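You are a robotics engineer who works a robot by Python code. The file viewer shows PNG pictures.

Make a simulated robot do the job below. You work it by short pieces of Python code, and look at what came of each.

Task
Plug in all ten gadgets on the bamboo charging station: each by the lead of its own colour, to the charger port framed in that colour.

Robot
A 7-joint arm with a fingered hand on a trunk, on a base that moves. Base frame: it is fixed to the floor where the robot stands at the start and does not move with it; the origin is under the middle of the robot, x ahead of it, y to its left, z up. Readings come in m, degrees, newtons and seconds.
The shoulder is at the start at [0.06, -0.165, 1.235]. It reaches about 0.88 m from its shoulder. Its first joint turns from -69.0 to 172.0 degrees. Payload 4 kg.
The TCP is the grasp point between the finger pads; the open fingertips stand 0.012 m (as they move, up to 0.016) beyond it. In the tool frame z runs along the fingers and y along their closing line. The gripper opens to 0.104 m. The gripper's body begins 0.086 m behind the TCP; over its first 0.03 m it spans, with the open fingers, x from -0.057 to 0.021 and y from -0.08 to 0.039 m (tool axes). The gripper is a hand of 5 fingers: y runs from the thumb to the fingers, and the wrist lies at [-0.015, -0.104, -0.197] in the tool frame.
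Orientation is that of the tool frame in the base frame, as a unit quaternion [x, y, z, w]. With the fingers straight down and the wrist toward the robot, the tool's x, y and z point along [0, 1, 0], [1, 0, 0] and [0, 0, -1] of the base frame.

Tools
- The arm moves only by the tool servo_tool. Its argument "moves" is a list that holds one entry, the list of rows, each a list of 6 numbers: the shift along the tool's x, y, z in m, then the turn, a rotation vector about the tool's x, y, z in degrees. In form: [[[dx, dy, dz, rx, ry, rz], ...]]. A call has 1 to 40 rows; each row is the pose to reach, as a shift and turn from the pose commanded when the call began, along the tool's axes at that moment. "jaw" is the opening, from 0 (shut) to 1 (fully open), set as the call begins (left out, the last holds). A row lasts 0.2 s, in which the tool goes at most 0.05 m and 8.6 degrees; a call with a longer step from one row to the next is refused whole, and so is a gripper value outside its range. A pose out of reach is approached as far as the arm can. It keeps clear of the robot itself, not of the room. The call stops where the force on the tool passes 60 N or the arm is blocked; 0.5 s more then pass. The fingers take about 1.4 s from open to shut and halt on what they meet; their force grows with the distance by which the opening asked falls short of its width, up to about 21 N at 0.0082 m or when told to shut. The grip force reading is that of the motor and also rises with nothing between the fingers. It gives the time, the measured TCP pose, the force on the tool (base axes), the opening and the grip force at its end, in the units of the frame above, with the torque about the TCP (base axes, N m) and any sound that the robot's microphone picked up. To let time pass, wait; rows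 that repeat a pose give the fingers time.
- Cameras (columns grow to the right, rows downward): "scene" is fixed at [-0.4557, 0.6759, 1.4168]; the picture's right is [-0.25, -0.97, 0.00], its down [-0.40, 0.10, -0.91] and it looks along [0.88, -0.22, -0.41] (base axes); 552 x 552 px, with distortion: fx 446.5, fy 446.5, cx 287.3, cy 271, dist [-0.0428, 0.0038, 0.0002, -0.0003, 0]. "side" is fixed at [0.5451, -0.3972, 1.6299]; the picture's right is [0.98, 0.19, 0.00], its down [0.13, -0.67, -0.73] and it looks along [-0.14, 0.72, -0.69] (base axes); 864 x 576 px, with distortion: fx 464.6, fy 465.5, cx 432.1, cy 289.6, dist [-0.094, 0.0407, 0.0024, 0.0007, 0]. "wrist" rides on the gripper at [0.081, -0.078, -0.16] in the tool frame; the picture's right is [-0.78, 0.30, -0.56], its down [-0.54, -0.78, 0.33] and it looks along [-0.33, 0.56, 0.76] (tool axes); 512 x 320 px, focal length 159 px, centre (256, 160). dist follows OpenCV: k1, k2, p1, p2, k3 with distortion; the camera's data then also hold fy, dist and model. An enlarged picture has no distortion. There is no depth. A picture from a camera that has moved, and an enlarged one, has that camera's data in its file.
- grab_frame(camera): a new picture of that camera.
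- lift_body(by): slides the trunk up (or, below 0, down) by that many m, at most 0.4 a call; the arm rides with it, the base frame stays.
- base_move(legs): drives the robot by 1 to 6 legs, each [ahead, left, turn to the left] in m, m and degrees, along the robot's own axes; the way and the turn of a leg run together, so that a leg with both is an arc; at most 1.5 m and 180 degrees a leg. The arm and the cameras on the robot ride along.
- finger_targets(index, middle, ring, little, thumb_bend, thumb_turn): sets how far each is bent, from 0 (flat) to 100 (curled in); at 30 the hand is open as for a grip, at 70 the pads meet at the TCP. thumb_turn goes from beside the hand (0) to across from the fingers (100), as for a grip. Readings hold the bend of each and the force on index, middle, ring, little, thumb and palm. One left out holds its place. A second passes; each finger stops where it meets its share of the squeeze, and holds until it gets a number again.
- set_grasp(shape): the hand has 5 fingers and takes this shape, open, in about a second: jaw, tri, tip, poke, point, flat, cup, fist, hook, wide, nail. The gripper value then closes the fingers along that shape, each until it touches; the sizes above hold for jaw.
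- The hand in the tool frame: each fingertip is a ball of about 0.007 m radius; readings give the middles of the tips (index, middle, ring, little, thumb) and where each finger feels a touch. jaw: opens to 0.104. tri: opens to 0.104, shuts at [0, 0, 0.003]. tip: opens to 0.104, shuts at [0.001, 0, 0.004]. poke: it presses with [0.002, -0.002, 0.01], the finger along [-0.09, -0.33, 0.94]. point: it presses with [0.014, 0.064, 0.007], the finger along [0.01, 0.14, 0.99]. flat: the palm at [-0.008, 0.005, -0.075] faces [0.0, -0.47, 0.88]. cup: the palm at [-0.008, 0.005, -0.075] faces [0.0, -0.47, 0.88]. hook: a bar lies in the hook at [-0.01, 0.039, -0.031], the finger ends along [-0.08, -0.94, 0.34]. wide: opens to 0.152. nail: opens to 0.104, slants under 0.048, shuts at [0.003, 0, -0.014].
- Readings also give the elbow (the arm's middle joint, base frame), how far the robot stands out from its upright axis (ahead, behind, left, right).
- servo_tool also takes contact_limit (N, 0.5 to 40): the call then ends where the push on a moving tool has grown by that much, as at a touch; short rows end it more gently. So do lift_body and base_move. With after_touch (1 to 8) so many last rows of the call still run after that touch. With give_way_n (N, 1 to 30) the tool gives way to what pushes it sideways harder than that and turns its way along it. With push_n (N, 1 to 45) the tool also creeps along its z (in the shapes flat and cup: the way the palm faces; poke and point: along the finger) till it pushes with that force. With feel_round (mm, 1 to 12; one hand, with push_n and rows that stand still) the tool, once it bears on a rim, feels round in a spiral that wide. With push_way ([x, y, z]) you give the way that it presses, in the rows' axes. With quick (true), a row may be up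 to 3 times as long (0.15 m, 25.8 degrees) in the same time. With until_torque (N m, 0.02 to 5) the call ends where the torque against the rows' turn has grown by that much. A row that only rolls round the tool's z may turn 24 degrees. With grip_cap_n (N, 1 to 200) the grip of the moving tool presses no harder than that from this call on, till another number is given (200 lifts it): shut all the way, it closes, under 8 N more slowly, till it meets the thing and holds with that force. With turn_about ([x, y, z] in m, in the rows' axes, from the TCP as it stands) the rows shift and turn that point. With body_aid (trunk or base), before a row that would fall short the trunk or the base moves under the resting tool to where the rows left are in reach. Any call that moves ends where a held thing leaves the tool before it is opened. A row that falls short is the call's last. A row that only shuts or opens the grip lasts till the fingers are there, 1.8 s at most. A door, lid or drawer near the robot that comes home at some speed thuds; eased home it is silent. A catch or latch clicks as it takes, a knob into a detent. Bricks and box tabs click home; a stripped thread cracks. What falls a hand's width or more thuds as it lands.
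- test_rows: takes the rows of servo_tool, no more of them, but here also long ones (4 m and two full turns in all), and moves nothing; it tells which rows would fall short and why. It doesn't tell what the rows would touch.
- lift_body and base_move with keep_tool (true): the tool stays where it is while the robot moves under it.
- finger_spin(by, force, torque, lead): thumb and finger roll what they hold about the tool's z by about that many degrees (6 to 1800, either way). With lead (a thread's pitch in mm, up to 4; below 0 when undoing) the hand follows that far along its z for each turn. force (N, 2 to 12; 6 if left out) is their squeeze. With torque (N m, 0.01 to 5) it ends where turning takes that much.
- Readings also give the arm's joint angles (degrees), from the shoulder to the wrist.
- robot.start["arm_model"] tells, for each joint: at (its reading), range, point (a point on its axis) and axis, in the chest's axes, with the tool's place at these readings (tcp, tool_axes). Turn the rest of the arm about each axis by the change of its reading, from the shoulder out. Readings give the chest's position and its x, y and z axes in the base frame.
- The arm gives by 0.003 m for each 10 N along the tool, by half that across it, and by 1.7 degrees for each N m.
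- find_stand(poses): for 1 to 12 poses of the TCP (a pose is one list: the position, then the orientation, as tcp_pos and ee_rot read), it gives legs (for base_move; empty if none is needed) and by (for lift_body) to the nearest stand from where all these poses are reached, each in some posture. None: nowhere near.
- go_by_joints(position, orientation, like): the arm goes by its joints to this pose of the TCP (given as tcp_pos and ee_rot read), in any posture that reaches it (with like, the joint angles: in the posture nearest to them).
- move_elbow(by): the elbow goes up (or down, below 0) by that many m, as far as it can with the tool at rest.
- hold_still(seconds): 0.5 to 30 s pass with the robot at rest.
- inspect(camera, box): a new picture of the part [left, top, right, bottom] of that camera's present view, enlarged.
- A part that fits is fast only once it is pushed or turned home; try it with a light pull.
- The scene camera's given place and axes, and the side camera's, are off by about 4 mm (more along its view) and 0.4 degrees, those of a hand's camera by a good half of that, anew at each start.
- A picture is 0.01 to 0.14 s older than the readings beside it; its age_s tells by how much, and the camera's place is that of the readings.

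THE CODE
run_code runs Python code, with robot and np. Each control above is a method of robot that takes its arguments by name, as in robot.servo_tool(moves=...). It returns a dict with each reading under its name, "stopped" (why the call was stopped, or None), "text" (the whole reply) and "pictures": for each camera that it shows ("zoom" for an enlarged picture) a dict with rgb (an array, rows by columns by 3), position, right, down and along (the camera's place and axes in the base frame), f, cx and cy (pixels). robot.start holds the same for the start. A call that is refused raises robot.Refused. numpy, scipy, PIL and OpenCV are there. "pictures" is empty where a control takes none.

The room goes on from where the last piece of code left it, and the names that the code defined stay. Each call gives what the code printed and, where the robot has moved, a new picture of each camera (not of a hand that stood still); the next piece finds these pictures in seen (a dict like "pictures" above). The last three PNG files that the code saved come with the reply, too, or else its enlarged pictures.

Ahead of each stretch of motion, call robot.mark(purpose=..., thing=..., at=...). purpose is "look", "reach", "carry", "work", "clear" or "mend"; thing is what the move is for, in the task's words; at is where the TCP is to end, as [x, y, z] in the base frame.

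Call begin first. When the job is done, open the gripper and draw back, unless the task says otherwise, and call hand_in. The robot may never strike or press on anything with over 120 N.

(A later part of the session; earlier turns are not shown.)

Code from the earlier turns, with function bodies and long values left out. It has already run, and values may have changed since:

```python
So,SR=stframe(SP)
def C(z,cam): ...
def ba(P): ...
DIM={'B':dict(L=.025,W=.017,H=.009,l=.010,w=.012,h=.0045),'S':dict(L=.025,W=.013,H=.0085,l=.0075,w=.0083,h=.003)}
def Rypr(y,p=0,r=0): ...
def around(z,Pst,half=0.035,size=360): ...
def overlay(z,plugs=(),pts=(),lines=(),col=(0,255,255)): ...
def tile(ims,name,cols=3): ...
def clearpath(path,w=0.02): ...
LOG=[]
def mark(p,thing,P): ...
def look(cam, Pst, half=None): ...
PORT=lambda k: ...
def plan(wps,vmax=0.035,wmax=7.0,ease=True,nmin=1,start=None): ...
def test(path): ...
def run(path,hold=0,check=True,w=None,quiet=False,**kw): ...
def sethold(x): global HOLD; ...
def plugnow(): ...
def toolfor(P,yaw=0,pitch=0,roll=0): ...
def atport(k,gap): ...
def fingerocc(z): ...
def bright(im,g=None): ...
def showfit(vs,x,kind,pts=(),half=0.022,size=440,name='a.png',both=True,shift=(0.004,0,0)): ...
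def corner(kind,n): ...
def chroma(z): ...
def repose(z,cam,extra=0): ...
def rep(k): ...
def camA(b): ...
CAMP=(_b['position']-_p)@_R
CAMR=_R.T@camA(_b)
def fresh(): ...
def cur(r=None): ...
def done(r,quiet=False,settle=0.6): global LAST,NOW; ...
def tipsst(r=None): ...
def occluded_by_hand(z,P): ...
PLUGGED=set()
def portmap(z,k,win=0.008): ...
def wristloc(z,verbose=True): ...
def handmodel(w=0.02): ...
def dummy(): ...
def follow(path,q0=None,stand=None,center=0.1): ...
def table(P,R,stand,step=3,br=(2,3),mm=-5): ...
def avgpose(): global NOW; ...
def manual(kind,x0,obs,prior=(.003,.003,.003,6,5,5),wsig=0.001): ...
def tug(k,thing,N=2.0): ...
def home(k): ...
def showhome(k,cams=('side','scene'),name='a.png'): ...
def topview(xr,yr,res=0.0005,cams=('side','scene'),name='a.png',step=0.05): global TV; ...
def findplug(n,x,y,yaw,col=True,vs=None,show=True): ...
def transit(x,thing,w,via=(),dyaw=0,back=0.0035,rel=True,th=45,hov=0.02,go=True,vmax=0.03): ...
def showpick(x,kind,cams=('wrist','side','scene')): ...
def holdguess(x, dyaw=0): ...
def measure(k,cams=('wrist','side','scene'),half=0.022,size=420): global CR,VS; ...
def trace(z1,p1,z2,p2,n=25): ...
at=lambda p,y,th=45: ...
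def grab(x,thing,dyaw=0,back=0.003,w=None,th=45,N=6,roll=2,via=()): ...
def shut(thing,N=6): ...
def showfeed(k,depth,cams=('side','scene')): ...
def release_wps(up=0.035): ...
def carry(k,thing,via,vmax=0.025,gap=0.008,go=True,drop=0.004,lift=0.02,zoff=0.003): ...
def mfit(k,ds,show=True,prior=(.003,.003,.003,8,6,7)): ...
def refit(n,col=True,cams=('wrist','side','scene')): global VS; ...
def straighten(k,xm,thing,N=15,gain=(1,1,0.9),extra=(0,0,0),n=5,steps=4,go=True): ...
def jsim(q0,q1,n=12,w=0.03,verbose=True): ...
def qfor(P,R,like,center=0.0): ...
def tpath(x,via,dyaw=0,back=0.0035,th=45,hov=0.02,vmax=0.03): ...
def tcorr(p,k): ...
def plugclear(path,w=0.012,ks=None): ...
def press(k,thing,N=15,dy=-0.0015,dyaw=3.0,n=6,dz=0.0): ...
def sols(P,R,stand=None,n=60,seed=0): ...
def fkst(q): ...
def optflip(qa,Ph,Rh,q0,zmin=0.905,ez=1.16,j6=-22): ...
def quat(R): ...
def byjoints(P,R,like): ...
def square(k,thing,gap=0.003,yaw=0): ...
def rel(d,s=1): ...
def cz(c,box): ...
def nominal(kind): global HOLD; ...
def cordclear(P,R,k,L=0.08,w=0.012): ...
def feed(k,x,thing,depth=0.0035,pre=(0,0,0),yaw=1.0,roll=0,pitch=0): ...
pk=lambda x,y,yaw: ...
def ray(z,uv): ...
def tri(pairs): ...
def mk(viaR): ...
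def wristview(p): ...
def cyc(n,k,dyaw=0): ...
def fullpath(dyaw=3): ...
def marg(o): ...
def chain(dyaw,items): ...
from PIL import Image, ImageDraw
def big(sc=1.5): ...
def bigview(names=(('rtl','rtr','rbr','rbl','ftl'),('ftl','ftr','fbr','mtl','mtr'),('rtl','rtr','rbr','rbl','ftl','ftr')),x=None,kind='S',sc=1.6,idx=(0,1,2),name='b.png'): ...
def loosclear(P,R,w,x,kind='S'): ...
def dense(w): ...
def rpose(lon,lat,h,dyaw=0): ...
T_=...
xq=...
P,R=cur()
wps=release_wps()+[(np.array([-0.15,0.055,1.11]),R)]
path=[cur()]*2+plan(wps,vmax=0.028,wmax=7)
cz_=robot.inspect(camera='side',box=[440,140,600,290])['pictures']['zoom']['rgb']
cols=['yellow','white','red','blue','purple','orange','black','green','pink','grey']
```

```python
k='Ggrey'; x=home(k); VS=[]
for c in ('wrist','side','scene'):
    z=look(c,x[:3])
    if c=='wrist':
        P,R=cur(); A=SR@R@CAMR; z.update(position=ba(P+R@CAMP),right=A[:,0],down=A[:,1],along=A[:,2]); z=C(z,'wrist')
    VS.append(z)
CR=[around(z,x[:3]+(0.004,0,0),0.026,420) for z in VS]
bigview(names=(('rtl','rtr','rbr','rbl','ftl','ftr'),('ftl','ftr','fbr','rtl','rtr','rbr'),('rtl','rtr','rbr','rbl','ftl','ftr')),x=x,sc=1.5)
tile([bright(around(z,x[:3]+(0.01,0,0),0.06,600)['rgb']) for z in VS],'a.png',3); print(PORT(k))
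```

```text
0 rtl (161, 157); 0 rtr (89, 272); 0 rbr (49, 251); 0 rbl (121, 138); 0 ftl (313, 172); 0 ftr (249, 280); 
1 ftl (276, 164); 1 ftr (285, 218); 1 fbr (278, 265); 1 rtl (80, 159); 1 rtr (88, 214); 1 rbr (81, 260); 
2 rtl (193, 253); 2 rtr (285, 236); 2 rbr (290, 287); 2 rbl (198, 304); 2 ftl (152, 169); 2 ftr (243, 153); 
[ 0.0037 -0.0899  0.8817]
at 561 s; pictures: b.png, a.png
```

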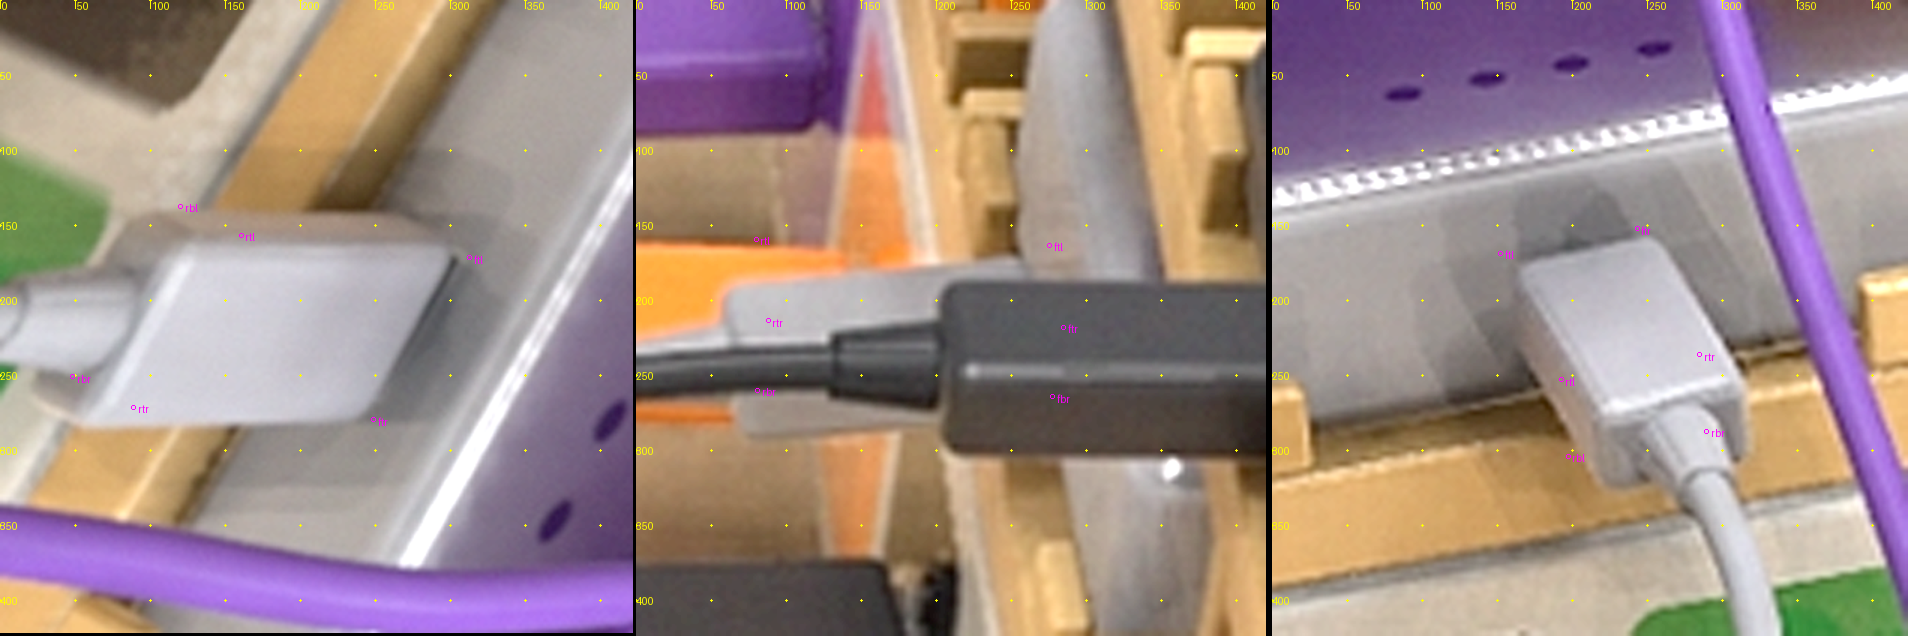

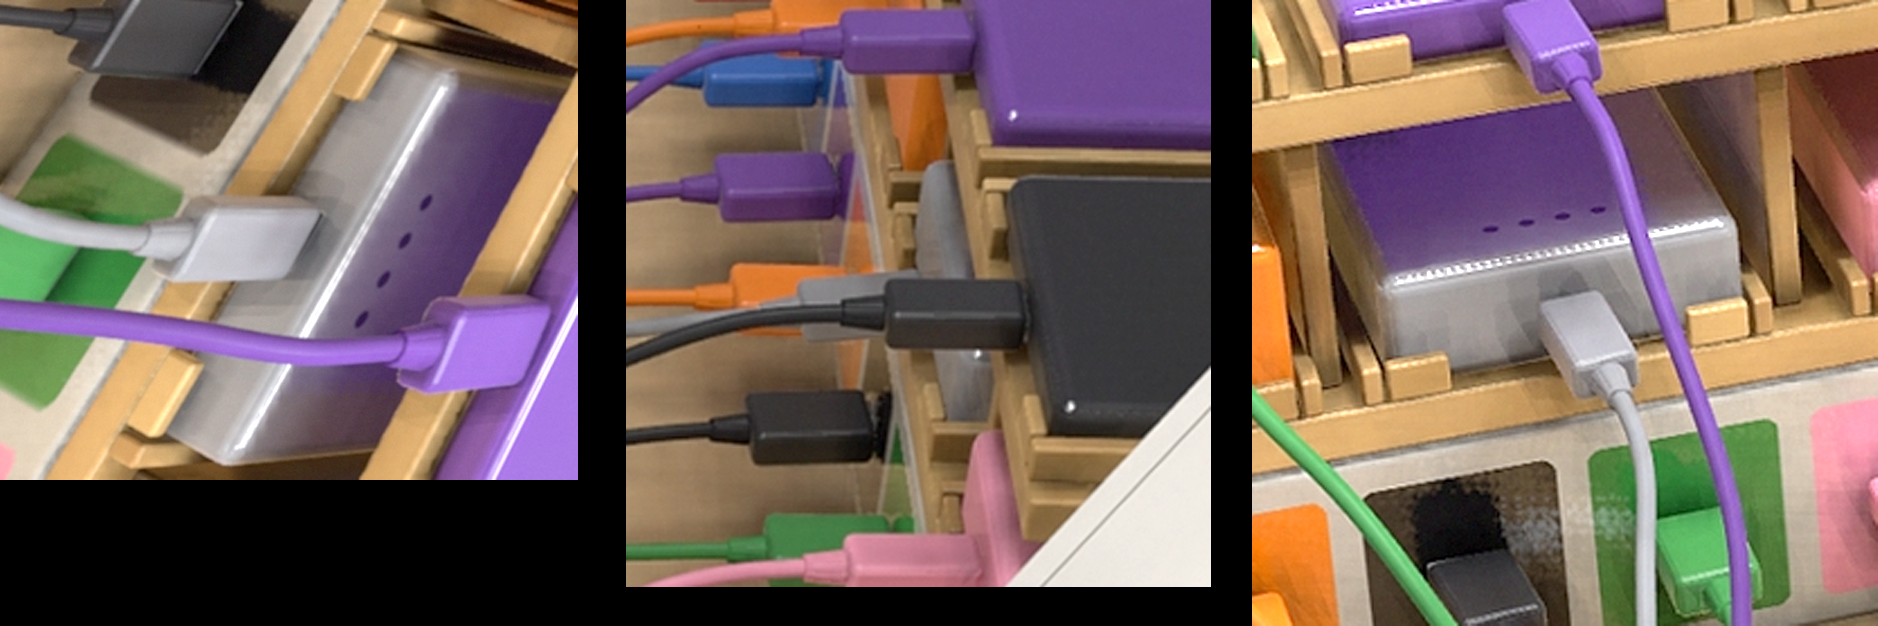

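```python
ds=[dict(rtl=(118,166),rtr=(52,281),rbl=(90,143),ftl=(300,167),ftr=(240,276)),dict(rtl=(63,195),rbr=(72,286),ftl=(258,176)),dict(rtl=(218,272),rtr=(310,252),rbr=(313,302),rbl=(223,321),ftl=(166,178),ftr=(254,161))]
xg=manual('S',home('Ggrey'),list(zip(CR,ds)),prior=(.003,.003,.003,10,8,10)); d=DIM['S']; Q=Rypr(*xg[3:])
print(xg,'tip vs port',((xg[:3]+Q[:,0]*(d['L']/2+d['l'])-PORT('Ggrey'))*1000).round(1))
print('front corners x vs first-measured face mm',[(n,round(float((corner('S',n)@Q.T+xg[:3])[0]+0.0005-PORT('Ggrey')[0])*1000,1)) for n in ('ftl','ftr','fbl','fbr')])
showfit(VS,xg,'S',[PORT('Ggrey')],both=False,size=400)
for l in LOG:
    t=l.get('text','')
    if 'heard' in t: print(l['time'],[s for s in t.split('\n') if s.startswith('heard')],cur(l)[0].round(3))
```

```text
res [ 0.9  1.3  0.7  1.7 -2.4  2.9 -2.1  2.1 -1.6  1.9  0.7 -3.4  2.   0.4  0.8 -2.2 -1.2  1.5 -1.8  1.4 -1.5  0.9 -1.7  1.5 -2.8  1.2 -2.3  0.1] wrist shift [0. 0. 0.]
[-0.01   -0.0911  0.88    4.1791 -4.3202 -0.3554] tip vs port [ 5.5  0.2 -0.2]
front corners x vs first-measured face mm [('ftl', -1.9), ('ftr', -1.1), ('fbl', -1.4), ('fbr', -0.6)]
31.5 ['heard: snap'] [-0.014 -0.199  0.836]
51.6 ['heard: snap'] [-0.015 -0.154  0.836]
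95.8 ['heard: snap'] [-0.011 -0.18   0.889]
123.3 ['heard: snap'] [-0.015 -0.068  0.835]
151.1 ['heard: snap'] [-0.017 -0.109  0.836]
175.5 ['heard: snap'] [-0.013 -0.089  0.888]
196.6 ['heard: snap'] [-0.015  0.021  0.836]
218.2 ['heard: snap'] [-0.016 -0.021  0.837]
250.5 ['heard: snap'] [-0.013 -0.002  0.894]
271.0 ['heard: snap'] [-0.01  -0.181  0.949]
293.8 ['heard: snap'] [-0.01   0.002  0.95 ]
316.0 ['heard: snap'] [-0.01  -0.088  0.95 ]
351.1 ['heard: snap'] [-0.015  0.198  0.836]
387.2 ['heard: snap'] [-0.013  0.156  0.836]
423.5 ['heard: snap'] [-0.014  0.111  0.834]
448.0 ['heard: snap'] [-0.016  0.065  0.835]
470.3 ['heard: snap'] [-0.013  0.18   0.886]
496.4 ['heard: snap'] [-0.011  0.18   0.949]
517.7 ['heard: snap'] [-0.012  0.088  0.888]
540.6 ['heard: snap'] [-0.015  0.091  0.948]
at 561 s; pictures: a.png
```

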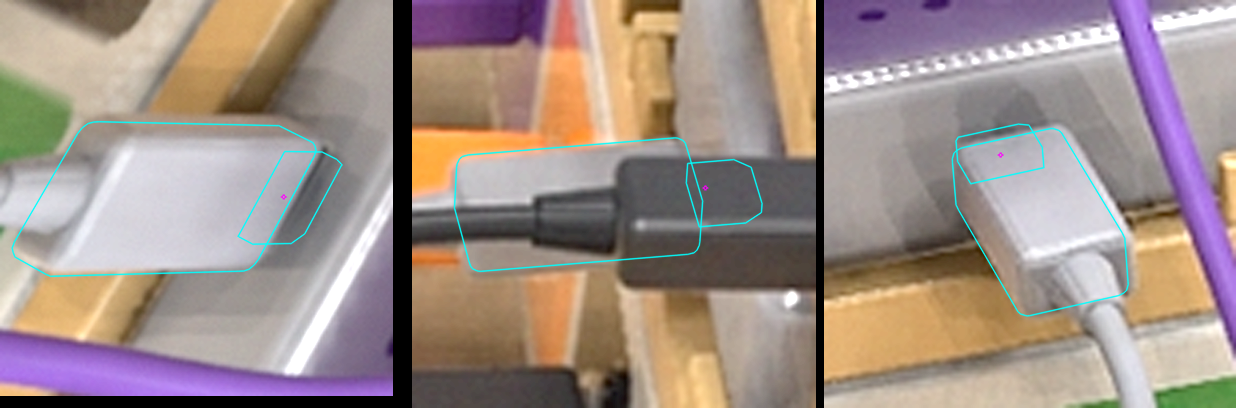

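```python
ims=[]
for c in ('scene','side'):
    a=robot.start['pictures'][c]['rgb']; b=robot.grab_frame(camera=c)['pictures'][c]['rgb']; ims+= [a,b]
tile(ims,'a.png',2)
```

```text
at 563 s; pictures: a.png
```

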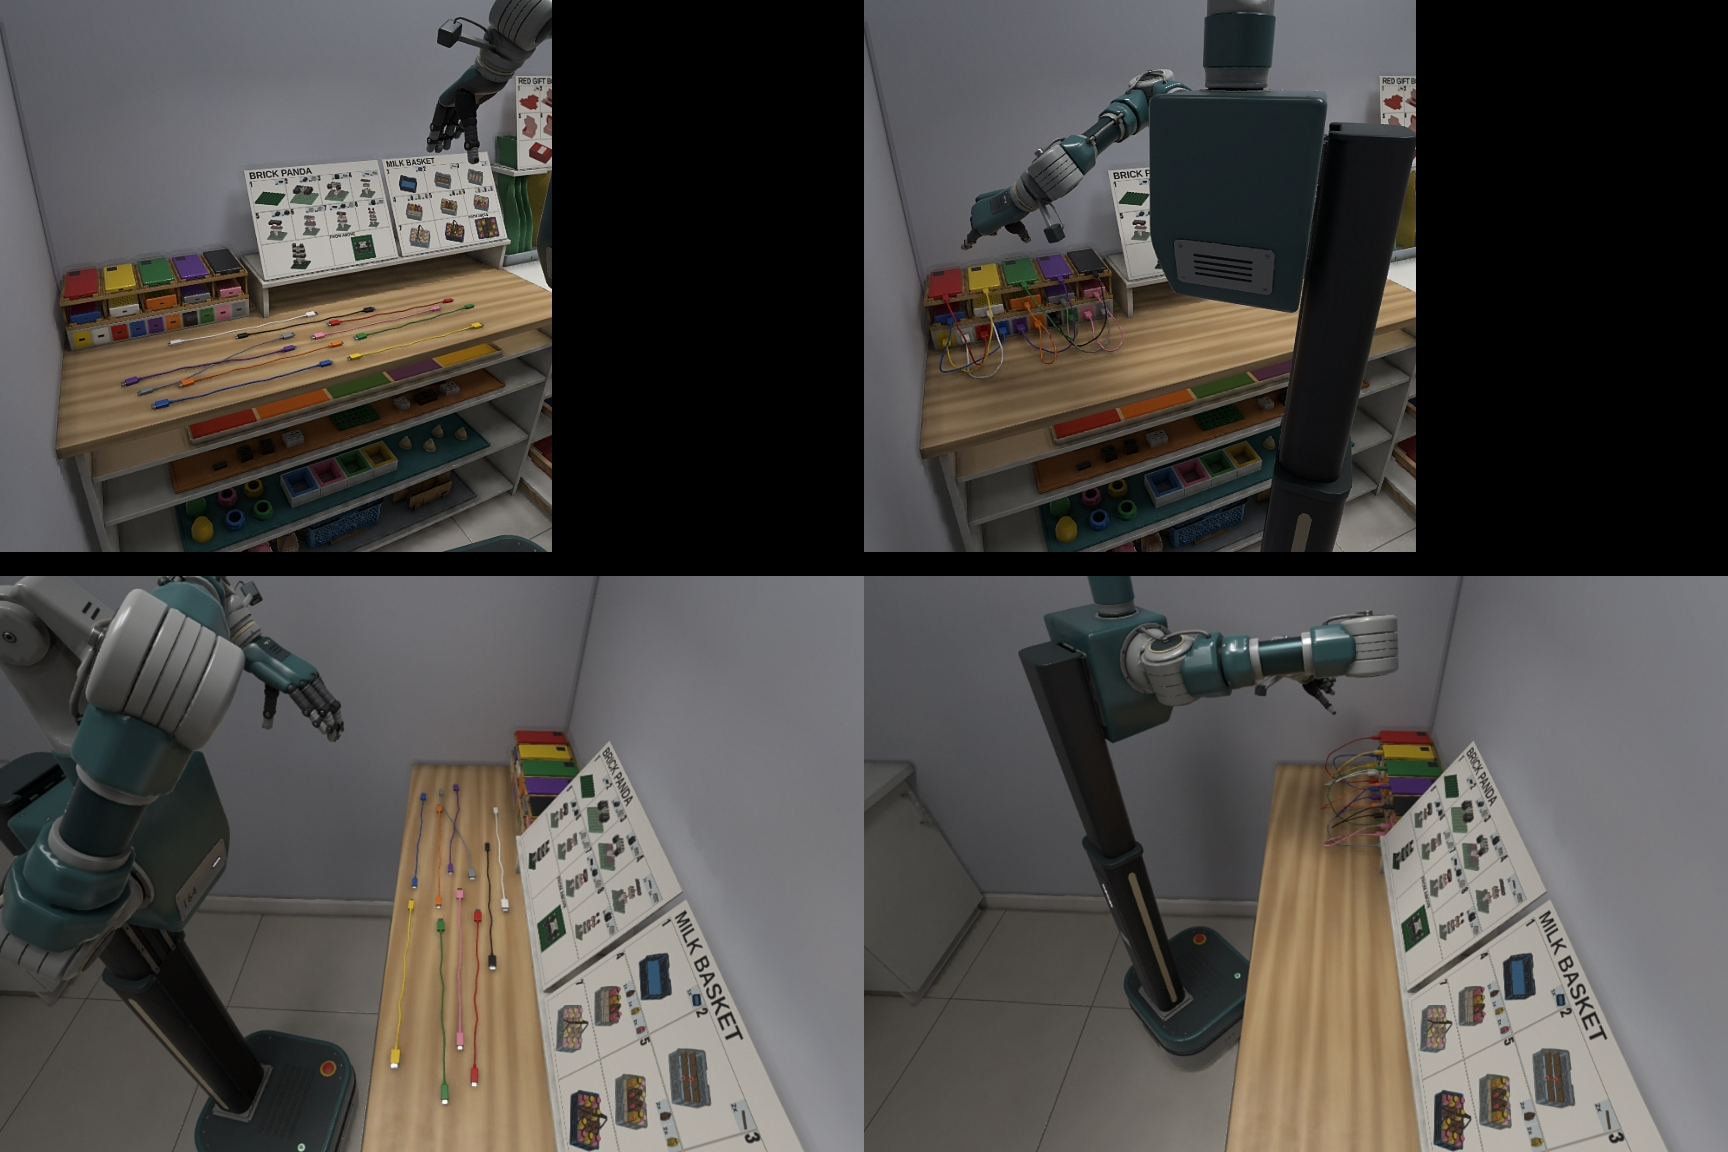

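Request:
hand_in()

```text
Handed in.
```

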